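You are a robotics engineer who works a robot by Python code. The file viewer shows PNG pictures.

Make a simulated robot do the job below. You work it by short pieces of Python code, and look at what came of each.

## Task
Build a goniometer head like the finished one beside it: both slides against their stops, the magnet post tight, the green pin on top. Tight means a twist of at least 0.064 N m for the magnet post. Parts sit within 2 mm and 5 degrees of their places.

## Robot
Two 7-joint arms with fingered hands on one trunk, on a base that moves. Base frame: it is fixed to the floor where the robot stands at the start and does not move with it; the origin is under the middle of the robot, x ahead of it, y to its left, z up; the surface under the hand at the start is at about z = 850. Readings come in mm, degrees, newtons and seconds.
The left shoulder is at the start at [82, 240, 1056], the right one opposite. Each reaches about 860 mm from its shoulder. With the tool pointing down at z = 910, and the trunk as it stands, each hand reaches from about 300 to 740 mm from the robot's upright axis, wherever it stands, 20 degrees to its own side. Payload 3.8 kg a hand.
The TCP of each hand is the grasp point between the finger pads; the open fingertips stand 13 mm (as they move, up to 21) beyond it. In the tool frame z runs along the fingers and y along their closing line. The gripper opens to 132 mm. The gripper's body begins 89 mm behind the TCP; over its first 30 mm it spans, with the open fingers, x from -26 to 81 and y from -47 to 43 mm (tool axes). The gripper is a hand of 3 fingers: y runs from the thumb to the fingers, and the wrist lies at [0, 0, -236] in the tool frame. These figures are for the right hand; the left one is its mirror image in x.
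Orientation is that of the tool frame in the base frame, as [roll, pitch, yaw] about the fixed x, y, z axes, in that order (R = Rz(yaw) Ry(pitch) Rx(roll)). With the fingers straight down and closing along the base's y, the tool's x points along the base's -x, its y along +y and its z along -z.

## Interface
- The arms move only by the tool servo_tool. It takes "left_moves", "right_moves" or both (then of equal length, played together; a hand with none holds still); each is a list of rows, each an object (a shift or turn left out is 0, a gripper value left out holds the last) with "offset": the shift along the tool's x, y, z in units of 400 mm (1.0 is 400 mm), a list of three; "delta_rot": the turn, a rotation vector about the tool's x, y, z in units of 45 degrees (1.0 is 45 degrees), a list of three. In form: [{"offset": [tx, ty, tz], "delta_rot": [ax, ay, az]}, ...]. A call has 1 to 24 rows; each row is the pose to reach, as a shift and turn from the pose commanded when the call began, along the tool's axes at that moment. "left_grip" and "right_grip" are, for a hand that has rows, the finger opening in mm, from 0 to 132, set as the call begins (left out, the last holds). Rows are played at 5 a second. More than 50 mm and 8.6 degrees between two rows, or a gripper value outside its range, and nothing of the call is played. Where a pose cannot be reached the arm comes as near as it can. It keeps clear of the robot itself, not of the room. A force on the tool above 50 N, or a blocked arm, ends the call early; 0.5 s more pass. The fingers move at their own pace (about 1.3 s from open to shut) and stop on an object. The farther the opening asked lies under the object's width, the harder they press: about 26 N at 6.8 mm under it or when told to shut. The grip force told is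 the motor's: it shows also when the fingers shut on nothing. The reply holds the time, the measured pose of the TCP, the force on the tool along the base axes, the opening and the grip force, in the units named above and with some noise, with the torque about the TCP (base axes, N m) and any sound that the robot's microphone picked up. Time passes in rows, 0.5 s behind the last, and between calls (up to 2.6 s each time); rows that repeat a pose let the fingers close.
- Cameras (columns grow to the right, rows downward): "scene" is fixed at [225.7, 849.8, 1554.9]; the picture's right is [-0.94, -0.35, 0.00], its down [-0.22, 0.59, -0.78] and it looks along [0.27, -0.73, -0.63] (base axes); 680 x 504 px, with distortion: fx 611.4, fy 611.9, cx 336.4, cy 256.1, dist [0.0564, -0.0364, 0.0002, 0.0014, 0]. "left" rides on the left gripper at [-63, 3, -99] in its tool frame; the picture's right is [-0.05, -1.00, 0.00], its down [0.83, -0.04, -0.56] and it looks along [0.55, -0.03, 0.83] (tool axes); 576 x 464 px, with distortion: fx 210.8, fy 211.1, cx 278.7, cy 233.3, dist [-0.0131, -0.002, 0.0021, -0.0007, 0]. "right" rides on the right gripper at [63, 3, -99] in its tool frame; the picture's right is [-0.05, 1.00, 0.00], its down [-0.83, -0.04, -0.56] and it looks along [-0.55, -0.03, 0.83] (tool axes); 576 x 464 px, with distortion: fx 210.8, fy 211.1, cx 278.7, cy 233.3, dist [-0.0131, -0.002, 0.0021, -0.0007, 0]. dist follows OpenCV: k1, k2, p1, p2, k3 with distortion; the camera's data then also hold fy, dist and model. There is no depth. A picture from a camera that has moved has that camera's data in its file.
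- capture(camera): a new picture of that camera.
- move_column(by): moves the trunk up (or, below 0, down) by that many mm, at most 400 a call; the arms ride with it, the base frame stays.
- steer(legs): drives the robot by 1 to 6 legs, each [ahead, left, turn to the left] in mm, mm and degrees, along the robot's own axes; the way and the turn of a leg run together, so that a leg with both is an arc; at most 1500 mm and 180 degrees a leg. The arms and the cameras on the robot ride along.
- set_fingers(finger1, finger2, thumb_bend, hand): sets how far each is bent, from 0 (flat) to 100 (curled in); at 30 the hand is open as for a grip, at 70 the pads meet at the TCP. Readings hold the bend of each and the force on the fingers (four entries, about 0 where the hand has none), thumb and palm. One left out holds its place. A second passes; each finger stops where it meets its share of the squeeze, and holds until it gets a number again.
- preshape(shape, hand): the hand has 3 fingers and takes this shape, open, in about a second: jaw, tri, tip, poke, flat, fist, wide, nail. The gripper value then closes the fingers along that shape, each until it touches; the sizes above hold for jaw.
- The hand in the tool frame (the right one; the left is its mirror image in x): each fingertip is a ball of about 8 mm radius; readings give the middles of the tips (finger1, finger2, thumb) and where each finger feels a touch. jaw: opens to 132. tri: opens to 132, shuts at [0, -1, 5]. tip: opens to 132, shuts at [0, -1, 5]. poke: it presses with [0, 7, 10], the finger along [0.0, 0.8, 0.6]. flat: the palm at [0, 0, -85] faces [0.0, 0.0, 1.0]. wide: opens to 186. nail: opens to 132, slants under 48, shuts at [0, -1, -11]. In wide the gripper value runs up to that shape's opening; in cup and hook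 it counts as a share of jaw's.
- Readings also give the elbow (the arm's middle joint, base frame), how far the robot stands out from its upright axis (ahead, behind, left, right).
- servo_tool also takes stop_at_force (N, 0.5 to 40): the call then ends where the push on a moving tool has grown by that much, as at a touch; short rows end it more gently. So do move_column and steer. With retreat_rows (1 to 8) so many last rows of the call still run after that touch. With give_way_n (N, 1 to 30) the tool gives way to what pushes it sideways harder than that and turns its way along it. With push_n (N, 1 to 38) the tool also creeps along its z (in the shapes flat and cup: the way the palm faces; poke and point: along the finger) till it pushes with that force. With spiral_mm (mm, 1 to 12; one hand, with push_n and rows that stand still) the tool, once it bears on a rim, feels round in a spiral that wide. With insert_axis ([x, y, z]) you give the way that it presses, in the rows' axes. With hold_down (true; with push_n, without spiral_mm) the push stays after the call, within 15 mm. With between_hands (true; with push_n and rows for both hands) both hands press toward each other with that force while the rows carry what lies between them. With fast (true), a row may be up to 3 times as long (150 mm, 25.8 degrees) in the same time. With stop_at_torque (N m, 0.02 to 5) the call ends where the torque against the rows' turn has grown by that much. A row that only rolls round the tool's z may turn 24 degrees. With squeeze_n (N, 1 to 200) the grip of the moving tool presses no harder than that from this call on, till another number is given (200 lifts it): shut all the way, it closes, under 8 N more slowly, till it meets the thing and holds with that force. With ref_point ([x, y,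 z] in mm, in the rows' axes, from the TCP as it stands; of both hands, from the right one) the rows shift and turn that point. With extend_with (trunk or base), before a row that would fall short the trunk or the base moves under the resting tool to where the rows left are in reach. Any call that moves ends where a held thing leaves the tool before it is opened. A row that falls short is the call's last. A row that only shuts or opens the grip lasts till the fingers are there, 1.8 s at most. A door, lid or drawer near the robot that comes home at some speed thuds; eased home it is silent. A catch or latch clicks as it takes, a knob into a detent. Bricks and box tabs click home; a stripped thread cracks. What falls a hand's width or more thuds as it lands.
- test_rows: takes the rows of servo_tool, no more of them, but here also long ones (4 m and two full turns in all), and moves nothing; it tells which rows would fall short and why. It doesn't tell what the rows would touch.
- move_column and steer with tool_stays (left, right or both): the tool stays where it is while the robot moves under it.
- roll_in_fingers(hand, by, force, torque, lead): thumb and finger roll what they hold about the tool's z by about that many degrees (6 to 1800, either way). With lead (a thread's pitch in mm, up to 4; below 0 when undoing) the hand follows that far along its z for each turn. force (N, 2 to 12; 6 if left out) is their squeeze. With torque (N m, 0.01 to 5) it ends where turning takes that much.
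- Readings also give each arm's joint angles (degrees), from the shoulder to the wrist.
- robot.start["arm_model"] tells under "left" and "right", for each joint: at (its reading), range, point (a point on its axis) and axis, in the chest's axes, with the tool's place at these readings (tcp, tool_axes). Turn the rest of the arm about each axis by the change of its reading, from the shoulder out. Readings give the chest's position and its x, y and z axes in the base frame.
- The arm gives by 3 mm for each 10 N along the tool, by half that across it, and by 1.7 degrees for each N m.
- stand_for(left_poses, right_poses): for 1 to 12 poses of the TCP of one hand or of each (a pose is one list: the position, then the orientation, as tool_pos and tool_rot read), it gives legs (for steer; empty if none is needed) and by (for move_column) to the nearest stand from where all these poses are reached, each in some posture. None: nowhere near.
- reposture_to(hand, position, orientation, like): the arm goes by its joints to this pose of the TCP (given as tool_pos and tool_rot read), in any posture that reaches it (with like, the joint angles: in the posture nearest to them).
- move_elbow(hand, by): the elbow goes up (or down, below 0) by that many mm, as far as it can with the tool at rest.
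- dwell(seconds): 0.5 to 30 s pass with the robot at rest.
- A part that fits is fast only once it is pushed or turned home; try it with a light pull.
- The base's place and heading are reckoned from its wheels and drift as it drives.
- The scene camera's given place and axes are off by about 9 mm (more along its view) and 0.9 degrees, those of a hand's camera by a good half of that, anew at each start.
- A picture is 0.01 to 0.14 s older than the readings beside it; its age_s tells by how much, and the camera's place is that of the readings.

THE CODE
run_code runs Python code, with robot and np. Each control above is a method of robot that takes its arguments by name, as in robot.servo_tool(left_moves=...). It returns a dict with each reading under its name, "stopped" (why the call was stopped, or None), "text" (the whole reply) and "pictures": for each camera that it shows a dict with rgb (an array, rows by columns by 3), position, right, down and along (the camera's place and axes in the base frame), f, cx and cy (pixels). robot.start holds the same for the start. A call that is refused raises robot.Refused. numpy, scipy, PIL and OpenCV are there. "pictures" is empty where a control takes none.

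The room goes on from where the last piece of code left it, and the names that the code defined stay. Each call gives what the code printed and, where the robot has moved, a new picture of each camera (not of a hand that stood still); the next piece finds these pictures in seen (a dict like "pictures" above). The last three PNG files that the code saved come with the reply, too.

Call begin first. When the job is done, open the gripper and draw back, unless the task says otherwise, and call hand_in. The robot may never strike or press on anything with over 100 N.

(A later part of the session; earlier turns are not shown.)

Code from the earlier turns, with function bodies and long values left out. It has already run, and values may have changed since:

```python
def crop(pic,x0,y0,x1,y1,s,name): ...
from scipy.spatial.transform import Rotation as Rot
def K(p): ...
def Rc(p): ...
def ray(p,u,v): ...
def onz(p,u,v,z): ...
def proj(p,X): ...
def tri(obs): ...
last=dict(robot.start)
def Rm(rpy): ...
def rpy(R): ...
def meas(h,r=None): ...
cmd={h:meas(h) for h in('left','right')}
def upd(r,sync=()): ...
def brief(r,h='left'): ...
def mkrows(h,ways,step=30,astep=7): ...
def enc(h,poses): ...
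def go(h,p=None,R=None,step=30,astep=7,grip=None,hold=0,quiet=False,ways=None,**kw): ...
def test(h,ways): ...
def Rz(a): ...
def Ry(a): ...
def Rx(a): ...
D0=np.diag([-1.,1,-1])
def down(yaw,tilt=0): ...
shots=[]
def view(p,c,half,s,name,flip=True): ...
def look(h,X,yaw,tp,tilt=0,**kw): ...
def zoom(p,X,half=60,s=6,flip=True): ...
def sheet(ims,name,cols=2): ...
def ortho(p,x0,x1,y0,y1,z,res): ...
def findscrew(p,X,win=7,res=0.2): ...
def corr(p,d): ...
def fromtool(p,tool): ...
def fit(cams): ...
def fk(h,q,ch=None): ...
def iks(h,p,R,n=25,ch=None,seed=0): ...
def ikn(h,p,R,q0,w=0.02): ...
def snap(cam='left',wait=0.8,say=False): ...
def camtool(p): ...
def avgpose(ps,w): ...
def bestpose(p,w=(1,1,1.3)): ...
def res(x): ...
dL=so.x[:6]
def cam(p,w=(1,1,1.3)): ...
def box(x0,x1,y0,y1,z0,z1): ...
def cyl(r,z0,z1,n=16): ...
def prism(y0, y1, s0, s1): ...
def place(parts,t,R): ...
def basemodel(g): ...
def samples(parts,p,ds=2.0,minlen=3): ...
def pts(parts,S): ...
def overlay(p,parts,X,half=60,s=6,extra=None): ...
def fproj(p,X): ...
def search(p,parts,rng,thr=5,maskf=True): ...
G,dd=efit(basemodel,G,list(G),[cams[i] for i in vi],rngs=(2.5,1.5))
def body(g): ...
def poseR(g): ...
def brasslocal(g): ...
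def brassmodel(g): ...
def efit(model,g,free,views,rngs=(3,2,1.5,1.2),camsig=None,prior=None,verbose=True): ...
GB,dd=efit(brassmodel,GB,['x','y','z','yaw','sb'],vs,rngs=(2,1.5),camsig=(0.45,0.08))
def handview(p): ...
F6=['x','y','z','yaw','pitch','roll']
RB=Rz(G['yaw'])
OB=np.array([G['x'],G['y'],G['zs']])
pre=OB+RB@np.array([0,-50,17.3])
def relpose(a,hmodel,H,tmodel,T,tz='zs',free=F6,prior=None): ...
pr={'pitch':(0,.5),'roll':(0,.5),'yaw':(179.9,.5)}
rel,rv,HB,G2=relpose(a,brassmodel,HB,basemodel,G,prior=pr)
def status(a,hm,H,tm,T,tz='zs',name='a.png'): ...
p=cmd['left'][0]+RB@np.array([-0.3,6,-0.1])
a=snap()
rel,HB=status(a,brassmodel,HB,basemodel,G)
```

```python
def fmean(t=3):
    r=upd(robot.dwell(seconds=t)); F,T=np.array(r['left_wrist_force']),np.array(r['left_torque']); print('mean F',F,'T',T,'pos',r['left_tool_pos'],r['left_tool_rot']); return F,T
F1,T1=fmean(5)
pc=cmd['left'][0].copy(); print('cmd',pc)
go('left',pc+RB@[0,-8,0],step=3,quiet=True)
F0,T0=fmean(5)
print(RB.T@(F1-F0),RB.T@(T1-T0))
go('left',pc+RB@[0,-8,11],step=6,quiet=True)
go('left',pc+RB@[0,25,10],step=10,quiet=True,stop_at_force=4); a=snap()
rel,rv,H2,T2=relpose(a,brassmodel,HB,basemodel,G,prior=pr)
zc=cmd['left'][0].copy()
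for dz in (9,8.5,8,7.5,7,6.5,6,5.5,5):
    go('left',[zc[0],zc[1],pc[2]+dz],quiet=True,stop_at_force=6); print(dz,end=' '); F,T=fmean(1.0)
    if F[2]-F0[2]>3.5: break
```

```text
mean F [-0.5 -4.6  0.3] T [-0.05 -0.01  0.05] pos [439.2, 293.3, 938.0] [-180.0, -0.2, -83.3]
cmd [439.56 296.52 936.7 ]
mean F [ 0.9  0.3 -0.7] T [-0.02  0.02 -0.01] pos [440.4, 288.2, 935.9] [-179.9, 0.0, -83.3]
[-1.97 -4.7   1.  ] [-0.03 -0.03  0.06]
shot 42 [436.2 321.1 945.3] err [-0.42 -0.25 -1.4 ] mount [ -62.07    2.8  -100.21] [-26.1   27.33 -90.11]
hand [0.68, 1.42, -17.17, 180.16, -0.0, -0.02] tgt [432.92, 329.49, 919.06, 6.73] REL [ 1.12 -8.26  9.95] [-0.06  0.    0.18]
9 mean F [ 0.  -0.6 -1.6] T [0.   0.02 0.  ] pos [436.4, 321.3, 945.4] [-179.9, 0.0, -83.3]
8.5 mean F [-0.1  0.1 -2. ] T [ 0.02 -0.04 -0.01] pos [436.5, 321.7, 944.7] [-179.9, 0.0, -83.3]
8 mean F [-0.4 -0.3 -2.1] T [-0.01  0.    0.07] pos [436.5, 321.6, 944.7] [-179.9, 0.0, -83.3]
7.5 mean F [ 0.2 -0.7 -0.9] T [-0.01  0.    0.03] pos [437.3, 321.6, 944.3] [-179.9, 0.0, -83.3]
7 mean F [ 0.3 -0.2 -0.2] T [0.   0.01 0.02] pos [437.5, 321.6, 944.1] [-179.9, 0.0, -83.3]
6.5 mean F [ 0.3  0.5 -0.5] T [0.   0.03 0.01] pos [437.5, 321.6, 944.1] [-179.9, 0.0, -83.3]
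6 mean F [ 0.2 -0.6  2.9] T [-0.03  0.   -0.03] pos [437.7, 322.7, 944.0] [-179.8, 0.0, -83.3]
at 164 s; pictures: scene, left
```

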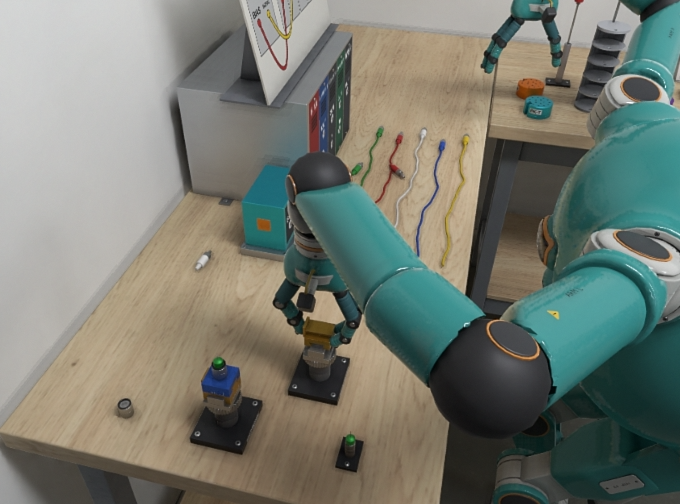

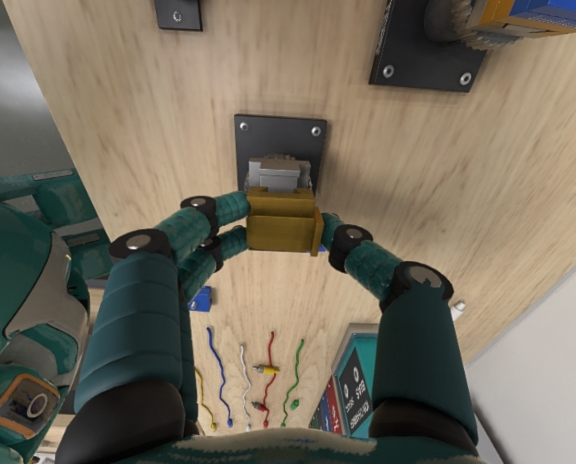

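```python
go('left',zc,quiet=True)
go('left',pc+RB@[0,-8,10],step=10,quiet=True)
go('left',pc+RB@[-1,-7,1.3],step=4,quiet=True); a=snap()
rel,rv,HB,T2=relpose(a,brassmodel,HB,basemodel,G,prior=pr)
p=cmd['left'][0]+RB@np.array([-rel[0],8,0])
go('left',p,step=1.5,stop_at_force=5); a=snap()
rel,HB=status(a,brassmodel,HB,basemodel,G)
```

```text
shot 43 [439.7 289.6 938.8] err [0.31 0.15 0.8 ] mount [-62.61   3.14 -99.41] [-25.99  27.38 -89.99]
hand [0.64, 1.62, -17.14, 180.02, -0.1, -0.02] tgt [432.75, 328.84, 919.02, 6.79] REL [  0.55 -39.31   2.41] [-0.15 -0.04 -0.05]
t 169.5 stop None pos [437.4, 298.1, 938.1] rot [-180.0, -0.1, -83.4] F [1.0, 0.1, -1.3] T [-0.03, -0.04, -0.03] open 34.8 gf 25.6 q [125.5, 94.9, -84.5, 118.8, -71.7, 89.4, 57.5]
   > left joints allow a turn about the tool's z of: [230.0, -110.0]
shot 44 [437.4 298.2 938. ] err [-0.51  0.87 -0.  ] mount [ -60.41    3.15 -100.01] [-25.88  27.35 -90.03]
hand [0.66, 1.56, -17.09, 180.04, -0.22, -0.02] tgt [432.66, 329.28, 919.17, 6.78] REL [ -0.31 -31.87   1.98] [-0.3  0.  -0. ]
F(mean) [1.1, -0.3, -1.9] [-0.07, -0.02, 0.02]
at 170 s; pictures: scene, left, a.png
```

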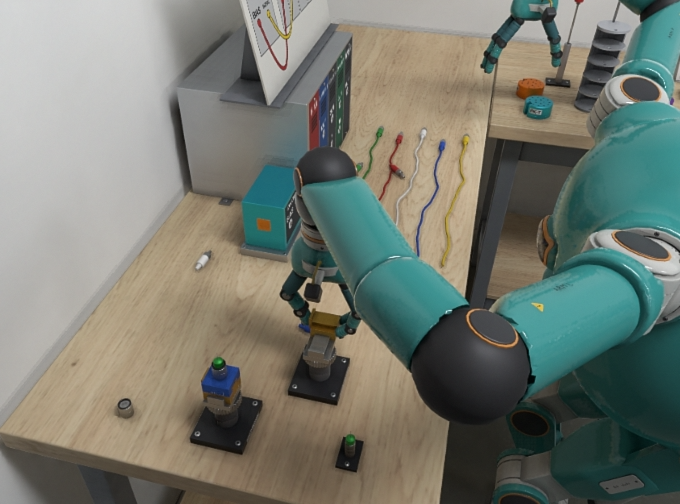

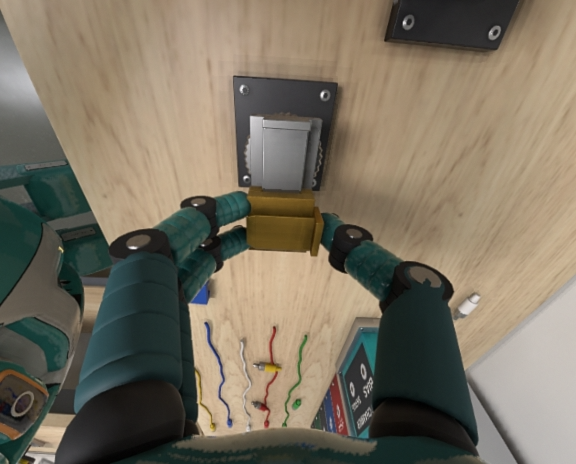

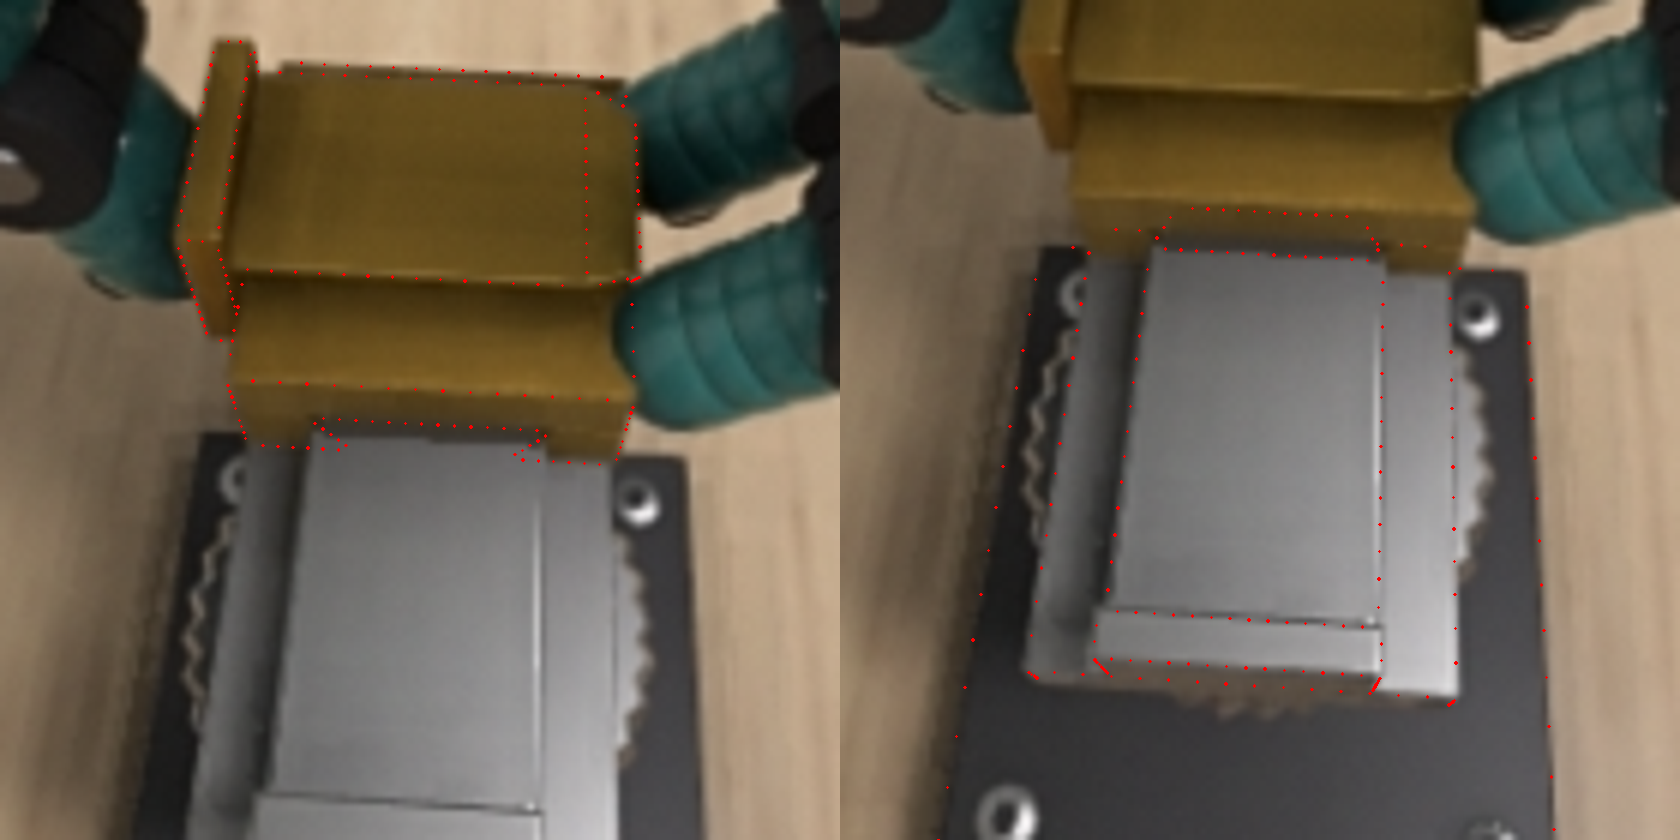

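```python
for d in ([0.2,5,-0.4],[0,8,0],[0,8,0]):
    r=go('left',cmd['left'][0]+RB@np.array(d),step=2,stop_at_force=8,quiet=True); F,T=fmean(1); print(RB.T@F)
    if r['stopped'] or np.linalg.norm(F-F0)>8: break
a=snap(); rel,HB=status(a,brassmodel,HB,basemodel,G)
```

```text
mean F [ 0.2 -0.3 -2.5] T [-0.01 -0.01  0.01] pos [438.0, 302.2, 937.4] [180.0, -0.1, -83.3]
[ 0.16 -0.32 -2.5 ]
mean F [ 0.3  0.1 -2.1] T [ 0.01  0.05 -0.01] pos [436.6, 308.5, 937.8] [180.0, -0.1, -83.3]
[ 0.31  0.06 -2.1 ]
mean F [ 1.1  0.  -0.6] T [-0.02  0.01 -0.01] pos [435.5, 318.3, 938.1] [180.0, -0.1, -83.3]
[ 1.09 -0.13 -0.6 ]
shot 45 [435.5 318.3 938. ] err [-0.14  0.09  0.4 ] mount [-62.68   1.88 -97.81] [-25.95  27.33 -90.06]
hand [0.58, 1.84, -17.14, 180.0, -0.42, 0.06] tgt [432.9, 329.87, 919.49, 6.73] REL [ -0.17 -11.34   0.79] [-0.51 -0.05  0.  ]
F(mean) [1.0, 0.6, -1.1] [0.03, 0.0, -0.02]
at 177 s; pictures: scene, left, a.png
```

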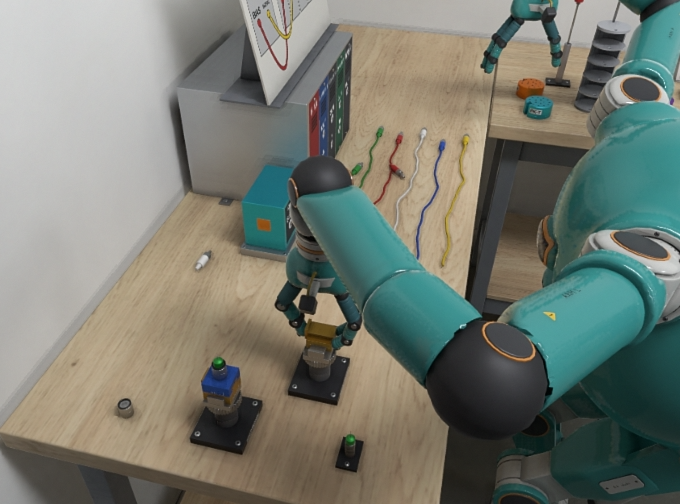

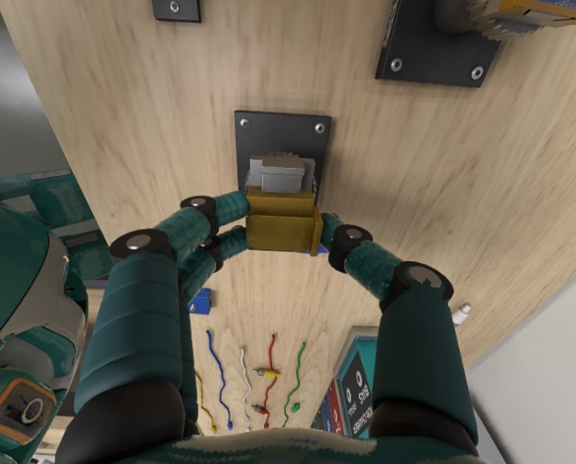

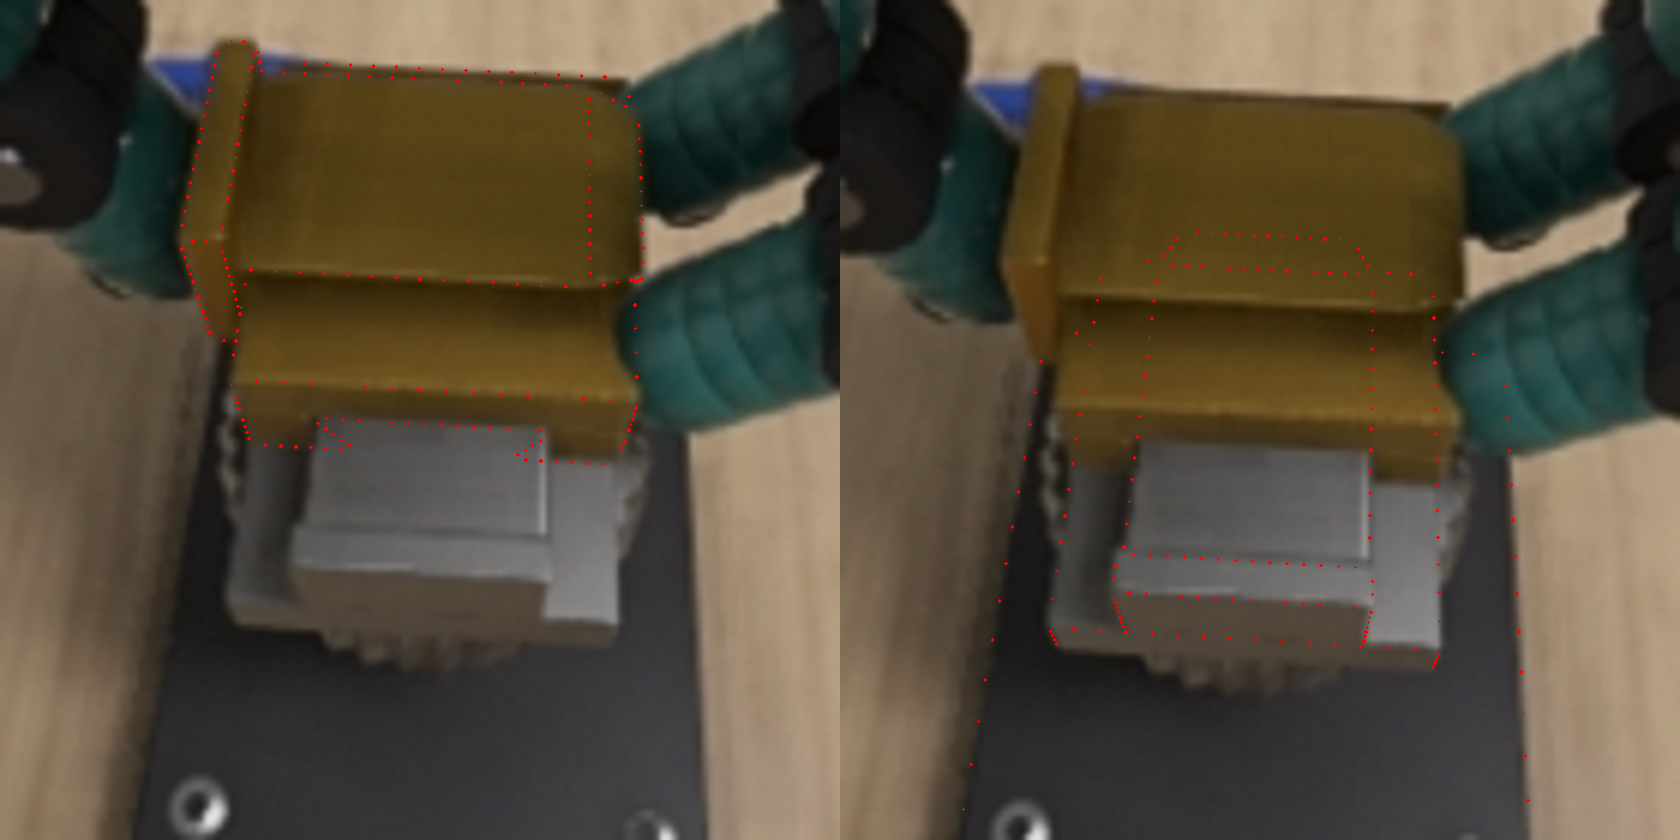

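```python
for d in ([0,6,0],[0,3,0],[0,2,0],[0,1.5,0],[0,1.5,0],[0,1.5,0],[0,1.5,0]):
    r=go('left',cmd['left'][0]+RB@np.array(d),step=1.5,stop_at_force=10,quiet=True); 
    if 'sound' in r['text'] or 'click' in r['text']: brief(r)
    F,T=fmean(1); print(RB.T@F)
    if r['stopped'] or np.linalg.norm(F-F0)>7: break
a=snap(); rel,HB=status(a,brassmodel,HB,basemodel,G)
```

```text
mean F [ 0.9  0.3 -3.4] T [0.02 0.03 0.  ] pos [435.1, 323.9, 938.2] [180.0, -0.1, -83.3]
[ 0.93  0.19 -3.4 ]
mean F [ 1.6 -1.2 -0.8] T [-0.02  0.05 -0.02] pos [435.4, 325.8, 938.2] [180.0, -0.1, -83.3]
[ 1.45 -1.38 -0.8 ]
mean F [ 0.9  0.2 -1.3] T [0.02 0.01 0.03] pos [434.1, 328.6, 936.9] [180.0, -0.1, -83.3]
[ 0.92  0.09 -1.3 ]
mean F [ 0.9 -3.3 -2.5] T [-0.01  0.03  0.  ] pos [434.0, 328.8, 936.9] [-180.0, -0.1, -83.5]
[ 0.51 -3.38 -2.5 ]
mean F [ 1.3 -4.5 -0.7] T [-0.05  0.   -0.08] pos [434.3, 328.5, 937.1] [-180.0, -0.2, -83.5]
[ 0.76 -4.62 -0.7 ]
mean F [ 1.6 -8.9 -2. ] T [ 0.    0.01 -0.05] pos [434.4, 328.8, 937.4] [179.9, -0.3, -83.5]
[ 0.54 -9.03 -2.  ]
shot 46 [434.4 328.8 937.4] err [ 0.58 -4.8  -0.2 ] mount [-62.92   2.21 -99.73] [-25.89  27.42 -89.92]
hand [0.29, 1.97, -17.06, 180.06, -0.3, 0.07] tgt [432.72, 329.32, 917.99, 6.74] REL [-0.04  1.43  2.6 ] [-0.52 -0.04 -0.1 ]
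F(mean) [1.4, -8.3, -3.2] [-0.02, 0.0, -0.04]
at 188 s; pictures: scene, left, a.png
```

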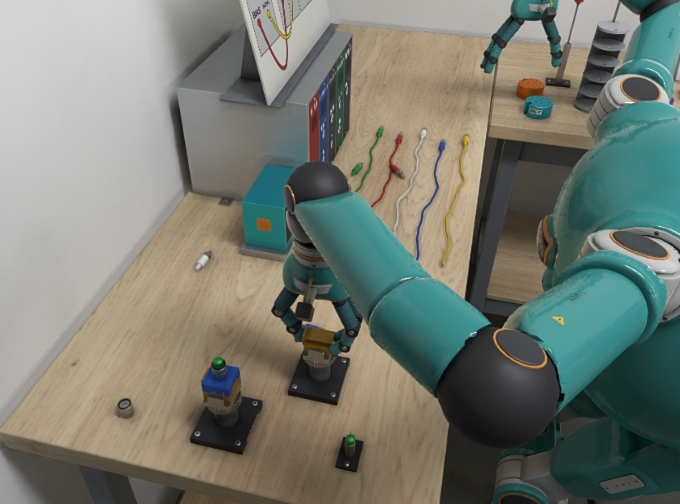

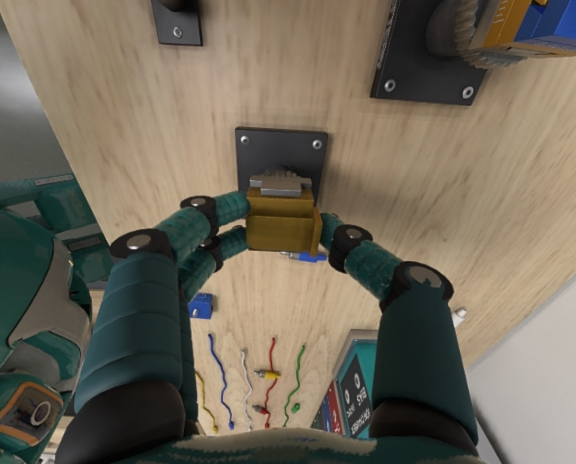

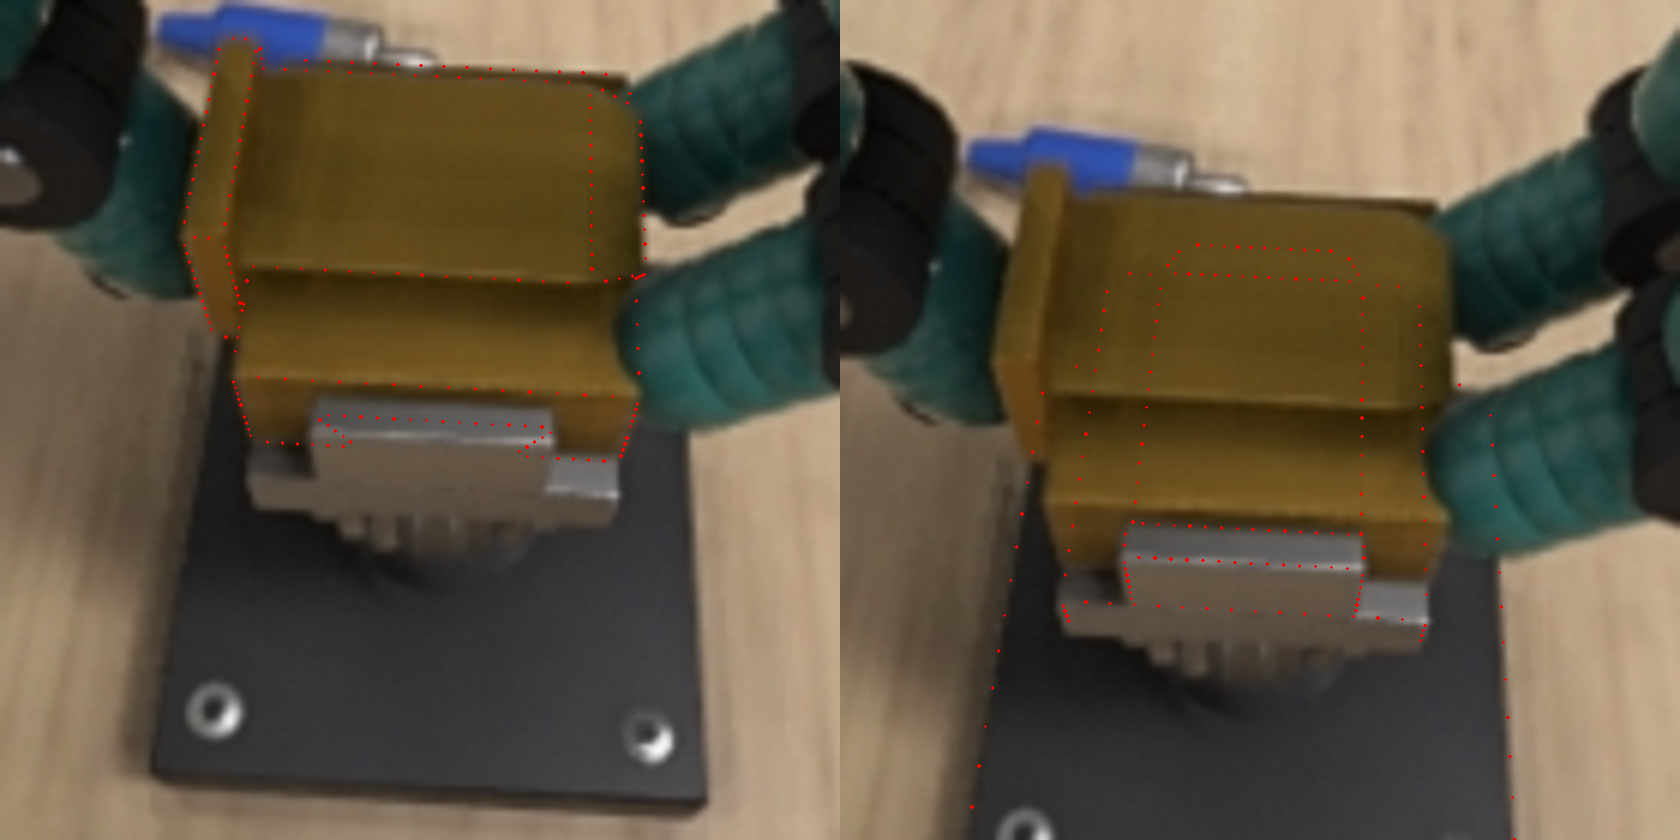

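```python
go('left',cmd['left'][0]+RB@np.array([0,-3.5,0]),step=1.5,quiet=True); fmean(1)
go('left',grip=60,hold=4)
go('left',cmd['left'][0]+[0,0,45],step=10,quiet=True)
n0=len(shots)
go('left',[433,325,985],grip=100,quiet=True); snap()
go('left',[433,325,985],down(50),quiet=True); snap()
go('left',[425,328,975],down(7),quiet=True); snap()
def both(g):
    gb=dict(GB); o=np.array([g['x'],g['y'],g['zs']])+Rz(g['yaw'])@np.array([g['bx'],g['by'],g['bz']])
    gb.update(x=o[0],y=o[1],z=o[2],yaw=g['yaw']-90+g['byaw']); return basemodel(g)+brassmodel(gb)
GG=dict(G); GG.update(bx=0,by=0.4,bz=0,byaw=0)
vs=[cam(p) for p in shots[n0:]]
GG,dd=efit(both,GG,['bx','by','bz','byaw'],vs,rngs=(2.5,1.5,1.2),camsig=(0.5,0.1))
sheet([overlay(corr(v,d),both(GG),OB+[0,0,8],55,5) for v,d in zip(vs,dd)],'a.png',3)
```

```text
mean F [ 0.5 -2.6 -2.1] T [ 0.01  0.02 -0.01] pos [434.3, 328.4, 937.3] [-180.0, -0.2, -83.4]
t 192.1 stop None pos [433.5, 329.7, 937.7] rot [-180.0, -0.1, -83.4] F [-0.4, -0.2, 0.5] T [-0.04, -0.01, 0.0] open 59.3 gf 0.1 q [123.7, 99.5, -84.0, 117.8, -72.1, 90.1, 51.9]
   > left joints allow a turn about the tool's z of: [220.0, -120.0]
shot 47 [432.3 325.2 984.3] err [-0.7  0.2 -0.7] mount [-62.36   3.64 -98.91] [-25.96  27.22 -90.11]
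shot 48 [433.4 325.9 985.9] err [0.4 0.9 0.9] mount [-61.34   2.91 -98.32] [-25.88  27.19 -89.93]
shot 49 [424.3 328.2 974.5] err [-0.7  0.2 -0.5] mount [-62.99   2.2  -99.52] [-25.93  27.23 -89.91]
bx=-0.06(0.09) by=-0.04(0.08) bz=0.44(0.27) byaw=0.15(0.19) n 750 med px 0.19
at 200 s; pictures: scene, left, a.png
```

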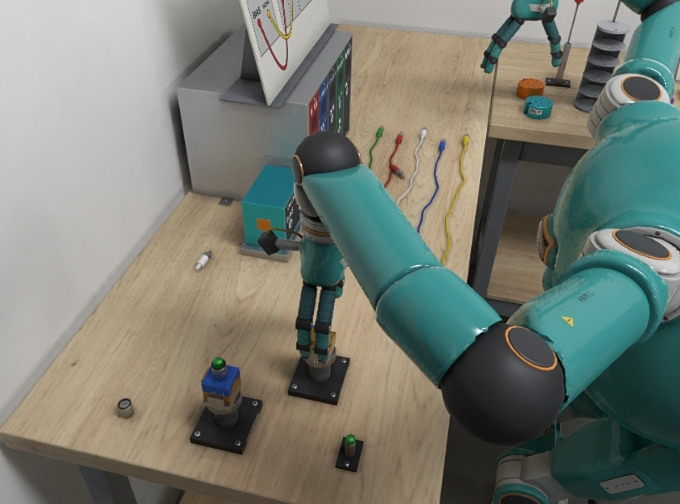

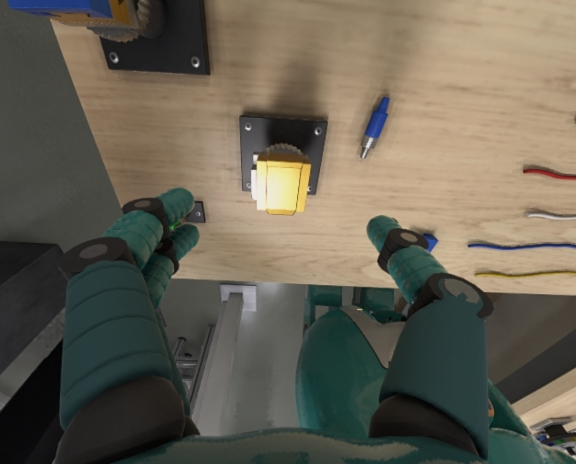

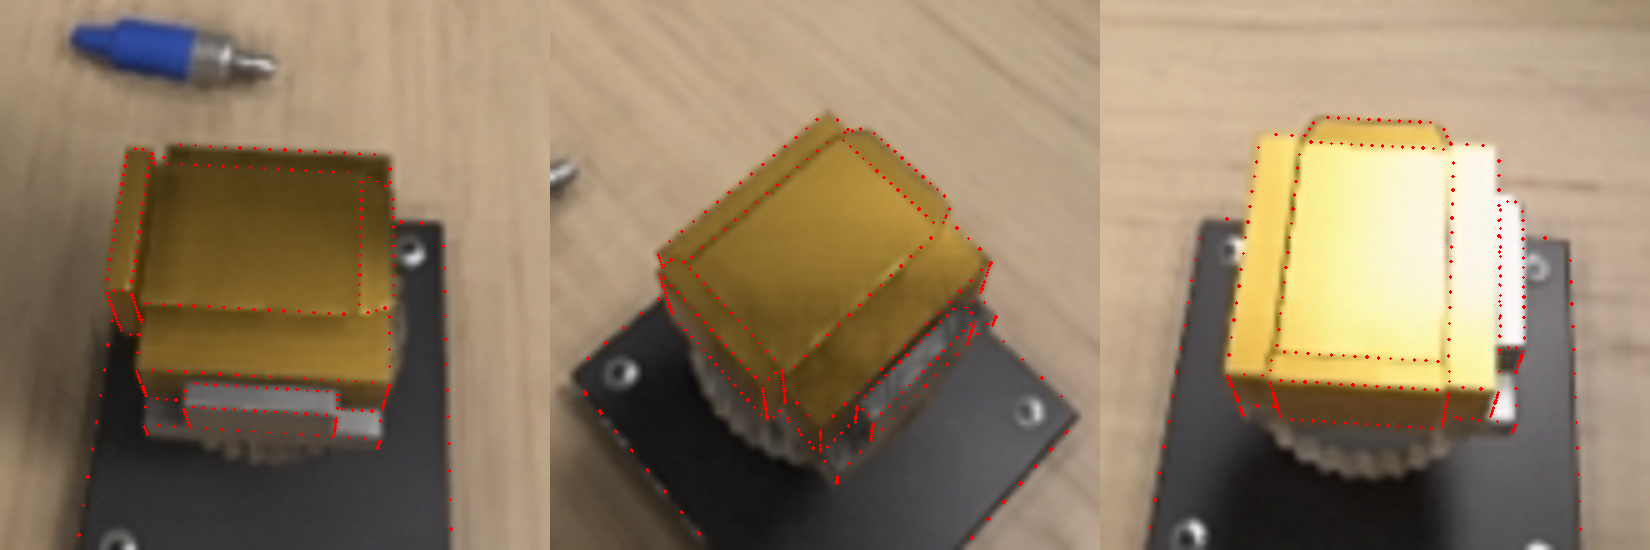

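```python
Bl=onz(cam(dict(shots[14],cmd=shots[14]['tool'])),266,190,865); print(Bl); Bl[2]=860
go('left',[400,200,985],down(7),quiet=True,grip=132)
n0=len(shots)
for yaw,tp,tilt in((7,[-10,0,60],0),(7,[-10,0,32],22),(-40,[-10,0,35],0),(-83,[-10,0,35],15),(0,[0,0,50],0),(52,[-10,0,35],0),(97,[-10,0,35],15)):
    r=look('left',Bl,yaw,tp,tilt,quiet=True); snap()
print(last['left_joint angles'])
sheet([zoom(cam(p),Bl,45,4) for p in shots[n0:]],'a.png',4)
```

```text
[353.99 136.9  865.  ]
shot 50 [342.4 137.7 919.6] err [-1.67  2.01 -0.4 ] mount [ -63.39    1.34 -100.62] [-25.88  27.26 -89.99]
shot 51 [358.  136.6 892.9] err [ 1.31 -0.64 -0.52] mount [-62.04   4.41 -98.79] [-26.04  27.11 -89.89]
shot 52 [346.6 143.7 893.7] err [ 0.27  0.37 -1.3 ] mount [-62.45   1.83 -99.91] [-25.77  27.18 -90.08]
shot 53 [353.1 137.  896.7] err [-0.82 -0.5   0.3 ] mount [-62.48   4.03 -97.44] [-25.85  27.24 -89.96]
shot 54 [354.8 136.6 909.6] err [ 0.81 -0.3  -0.4 ] mount [-62.23   2.53 -98.91] [-25.88  27.26 -90.1 ]
shot 55 [347.9 128.5 895.4] err [ 0.06 -0.52  0.4 ] mount [-62.36   3.67 -97.9 ] [-25.96  27.43 -90.1 ]
shot 56 [354.  136.8 895.9] err [-0.07  0.49 -0.5 ] mount [-61.75   2.31 -98.03] [-26.12  27.28 -90.08]
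[124.7, 85.5, -85.2, 141.1, -75.8, 65.1, 88.0]
at 220 s; pictures: scene, left, a.png
```

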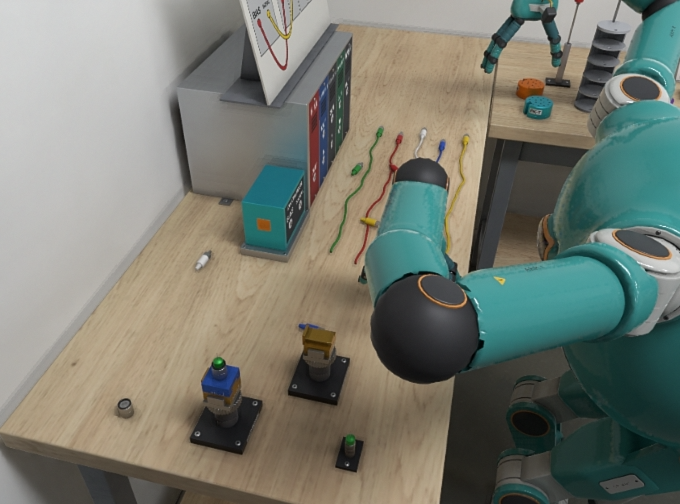

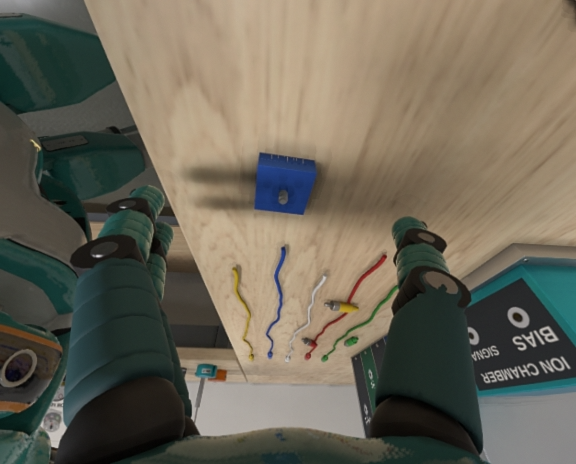

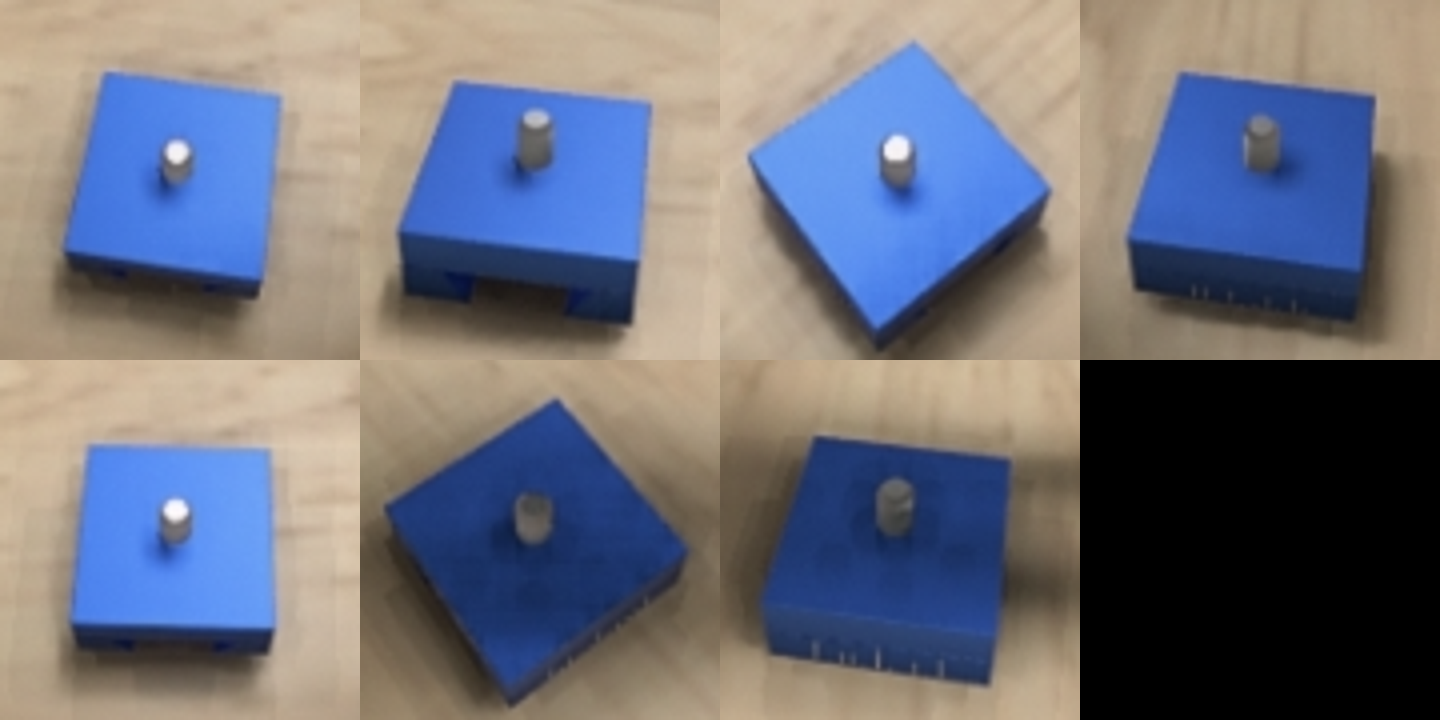

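```python
def bluemodel(g): return place(body(g)+[(cyl(2.7,g['H'],g['H']+8),[])],np.array([g['x'],g['y'],g['z']]),poseR(g))
GU=dict(x=354,y=137,z=850,yaw=2,W=35.8,L=35.8,H=15,gh=7.45,gb=15,gt=22.8)
vs=[cam(p) for p in shots[50:57]]
GU,_=efit(bluemodel,GU,['x','y','z','yaw'],vs,rngs=(5,4,3))
GU,dd=efit(bluemodel,GU,['x','y','z','yaw','W','L','H','gh','gb','gt'],vs,rngs=(2.5,2,1.5),camsig=(0.45,0.08))
def ring(c,r,n=24): return np.array([[c[0]+r*np.cos(a),c[1]+r*np.sin(a),c[2]] for a in np.arange(n)*2*np.pi/n])
zt=GU['z']+GU['H']
ex=np.r_[ring([GU['x'],GU['y'],zt],2.8,12),ring([GU['x'],GU['y'],zt+8],2.3,12)]
sheet([overlay(corr(v,d),bluemodel(GU),Bl,40,5,extra=ex) for v,d in zip(vs,dd)],'a.png',4)
go('left',[GU['x'],GU['y'],915],down(60),quiet=True)
Cg=np.array([GU['x'],GU['y'],0])+Rz(GU['yaw'])@np.array([0,-0.5,0])
go('left',[Cg[0],Cg[1],900],down(GU['yaw']),grip=50,hold=3,quiet=True)
r=go('left',[Cg[0],Cg[1],866.0],step=5,stop_at_force=4); a=snap(); print(r['left_fingertips'])
overlay(cam(a),bluemodel(GU),Bl,80,6).save('b.png')
```

```text
x=354.37(0.03) y=136.85(0.03) z=849.01(0.07) yaw=1.50(0.12) n 680 med px 0.32
x=354.32(0.23) y=136.90(0.19) z=849.22(0.47) yaw=1.64(0.12) W=35.96(0.12) L=36.02(0.12) H=14.70(0.17) gh=7.02(0.25) gb=17.72(0.99) gt=22.34(1.03) n 640 med px 0.12
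t 225.5 stop None pos [354.3, 137.1, 866.6] rot [179.7, 0.1, -178.1] F [1.0, -0.8, -0.1] T [0.01, -0.01, 0.0] open 48.9 gf 0.0 q [123.0, 70.8, -84.2, 137.1, -80.2, 79.5, 3.9]
   > left joints allow a turn about the tool's z of: [170.0, -170.0]
shot 57 [354.2 137.2 866.7] err [-0.13  0.8   0.7 ] mount [-62.66   2.45 -98.38] [-25.76  27.4  -90.04]
[[-12.2, 32.9, 5.5], [12.0, 33.2, 4.8], [0.1, -33.8, 3.6]]
at 226 s; pictures: scene, left, a.png, b.png
```

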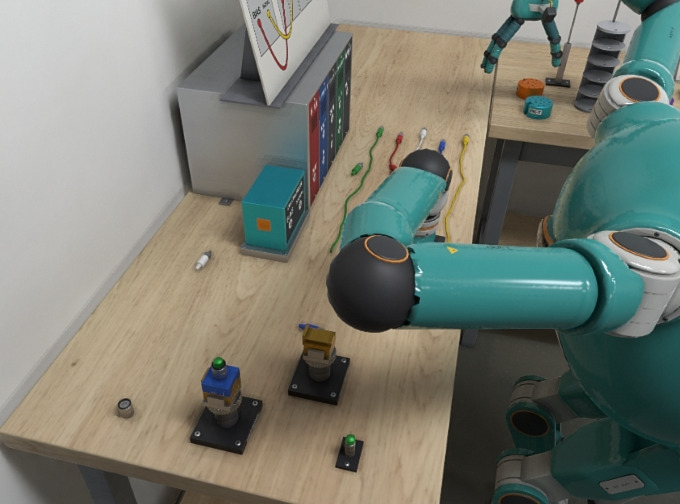

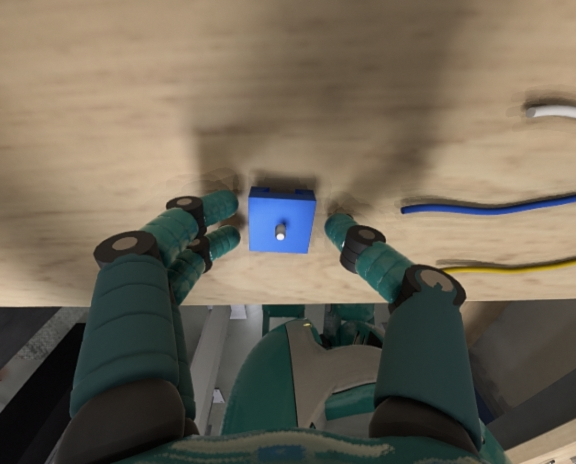

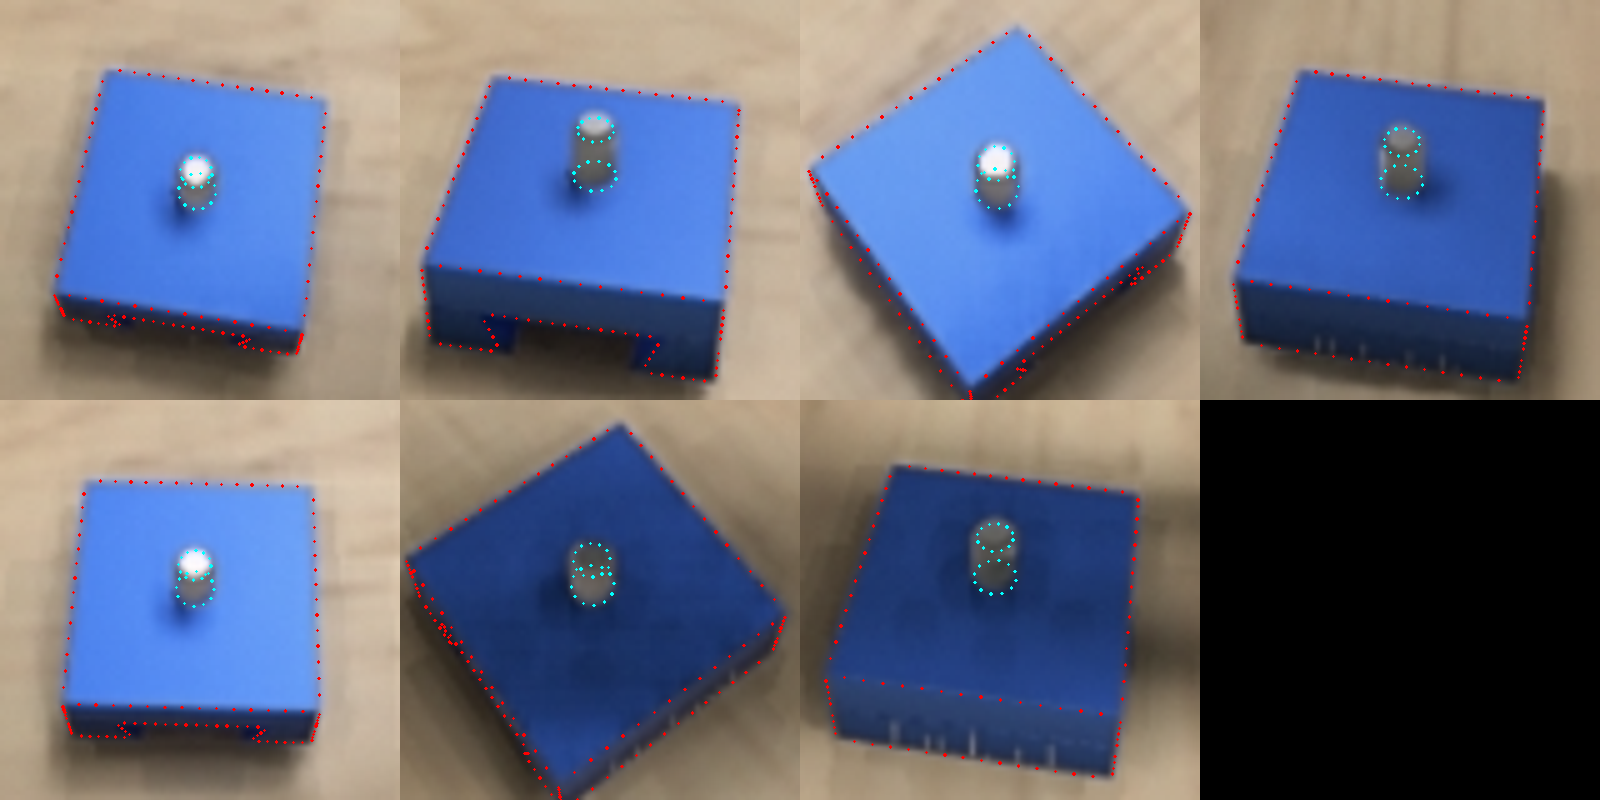

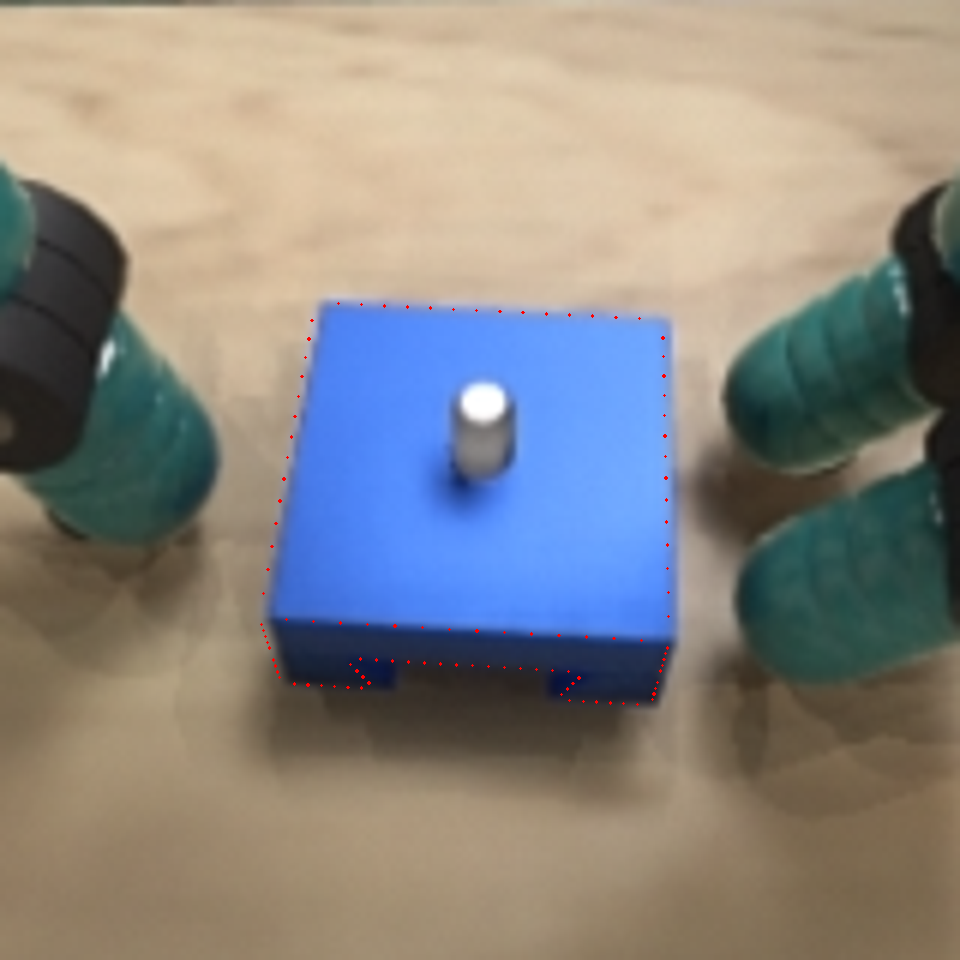

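```python
p=cmd['left'][0]+[0,0,-1.8]
go('left',p,step=2,stop_at_force=4,quiet=True)
r=go('left',grip=0,hold=5,squeeze_n=8,quiet=True); print(r['left_fingertips'],r['left_finger forces'])
r=go('left',grip=0,hold=3,squeeze_n=200); print(r['left_fingertips'],r['left_finger forces'])
r=go('left',p+[0,0,30],step=8); a=snap()
HU=dict(GU); HU.update(x=0,y=1.5,z=-15,yaw=0,pitch=0,roll=0,gb=15,gt=22.8)
HU,_=efit(bluemodel,HU,['x','y','z','yaw'],[handview(a)],rngs=(4,3,2))
HU,_=efit(bluemodel,HU,F6,[handview(a)],rngs=(2,1.5,1.2))
overlay(handview(a),bluemodel(HU),[5,0,-10],70,6).save('a.png')
```

```text
[[-12.0, 23.9, 4.8], [12.5, 24.1, 5.0], [0.0, -23.6, 4.2]] [4.1, 4.1, 0.0, 0.0, 9.4, 0.1]
t 229.2 stop None pos [354.3, 137.1, 864.8] rot [179.7, 0.1, -178.1] F [-0.1, 0.1, 0.6] T [0.04, 0.02, 0.03] open 31.1 gf 26.2 q [122.8, 70.7, -84.4, 137.1, -80.6, 79.4, 4.0]
   > left joints allow a turn about the tool's z of: [170.0, -170.0]
[[-12.0, 23.9, 4.8], [12.5, 24.1, 5.0], [0.1, -22.6, 4.6]] [13.0, 13.0, 0.1, 0.0, 25.3, 0.0]
t 230.4 stop None pos [354.9, 137.3, 894.1] rot [179.7, 0.1, -178.1] F [0.3, -0.1, -0.9] T [-0.03, -0.03, -0.03] open 31.1 gf 26.0 q [125.7, 72.1, -81.3, 136.2, -75.2, 82.1, 2.5]
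   > left joints allow a turn about the tool's z of: [170.0, -170.0]
shot 58 [355.  137.3 893.9] err [ 0.67  0.9  -0.3 ] mount [-61.54   1.69 -99.69] [-25.77  27.47 -90.07]
x=0.16(0.17) y=0.89(0.09) z=-14.30(0.31) yaw=-0.41(0.31) n 75 med px 0.15
x=0.11(0.23) y=0.61(0.20) z=-14.37(0.32) yaw=0.22(0.47) pitch=0.01(0.43) roll=-1.51(0.95) n 79 med px 0.08
at 231 s; pictures: scene, left, a.png
```

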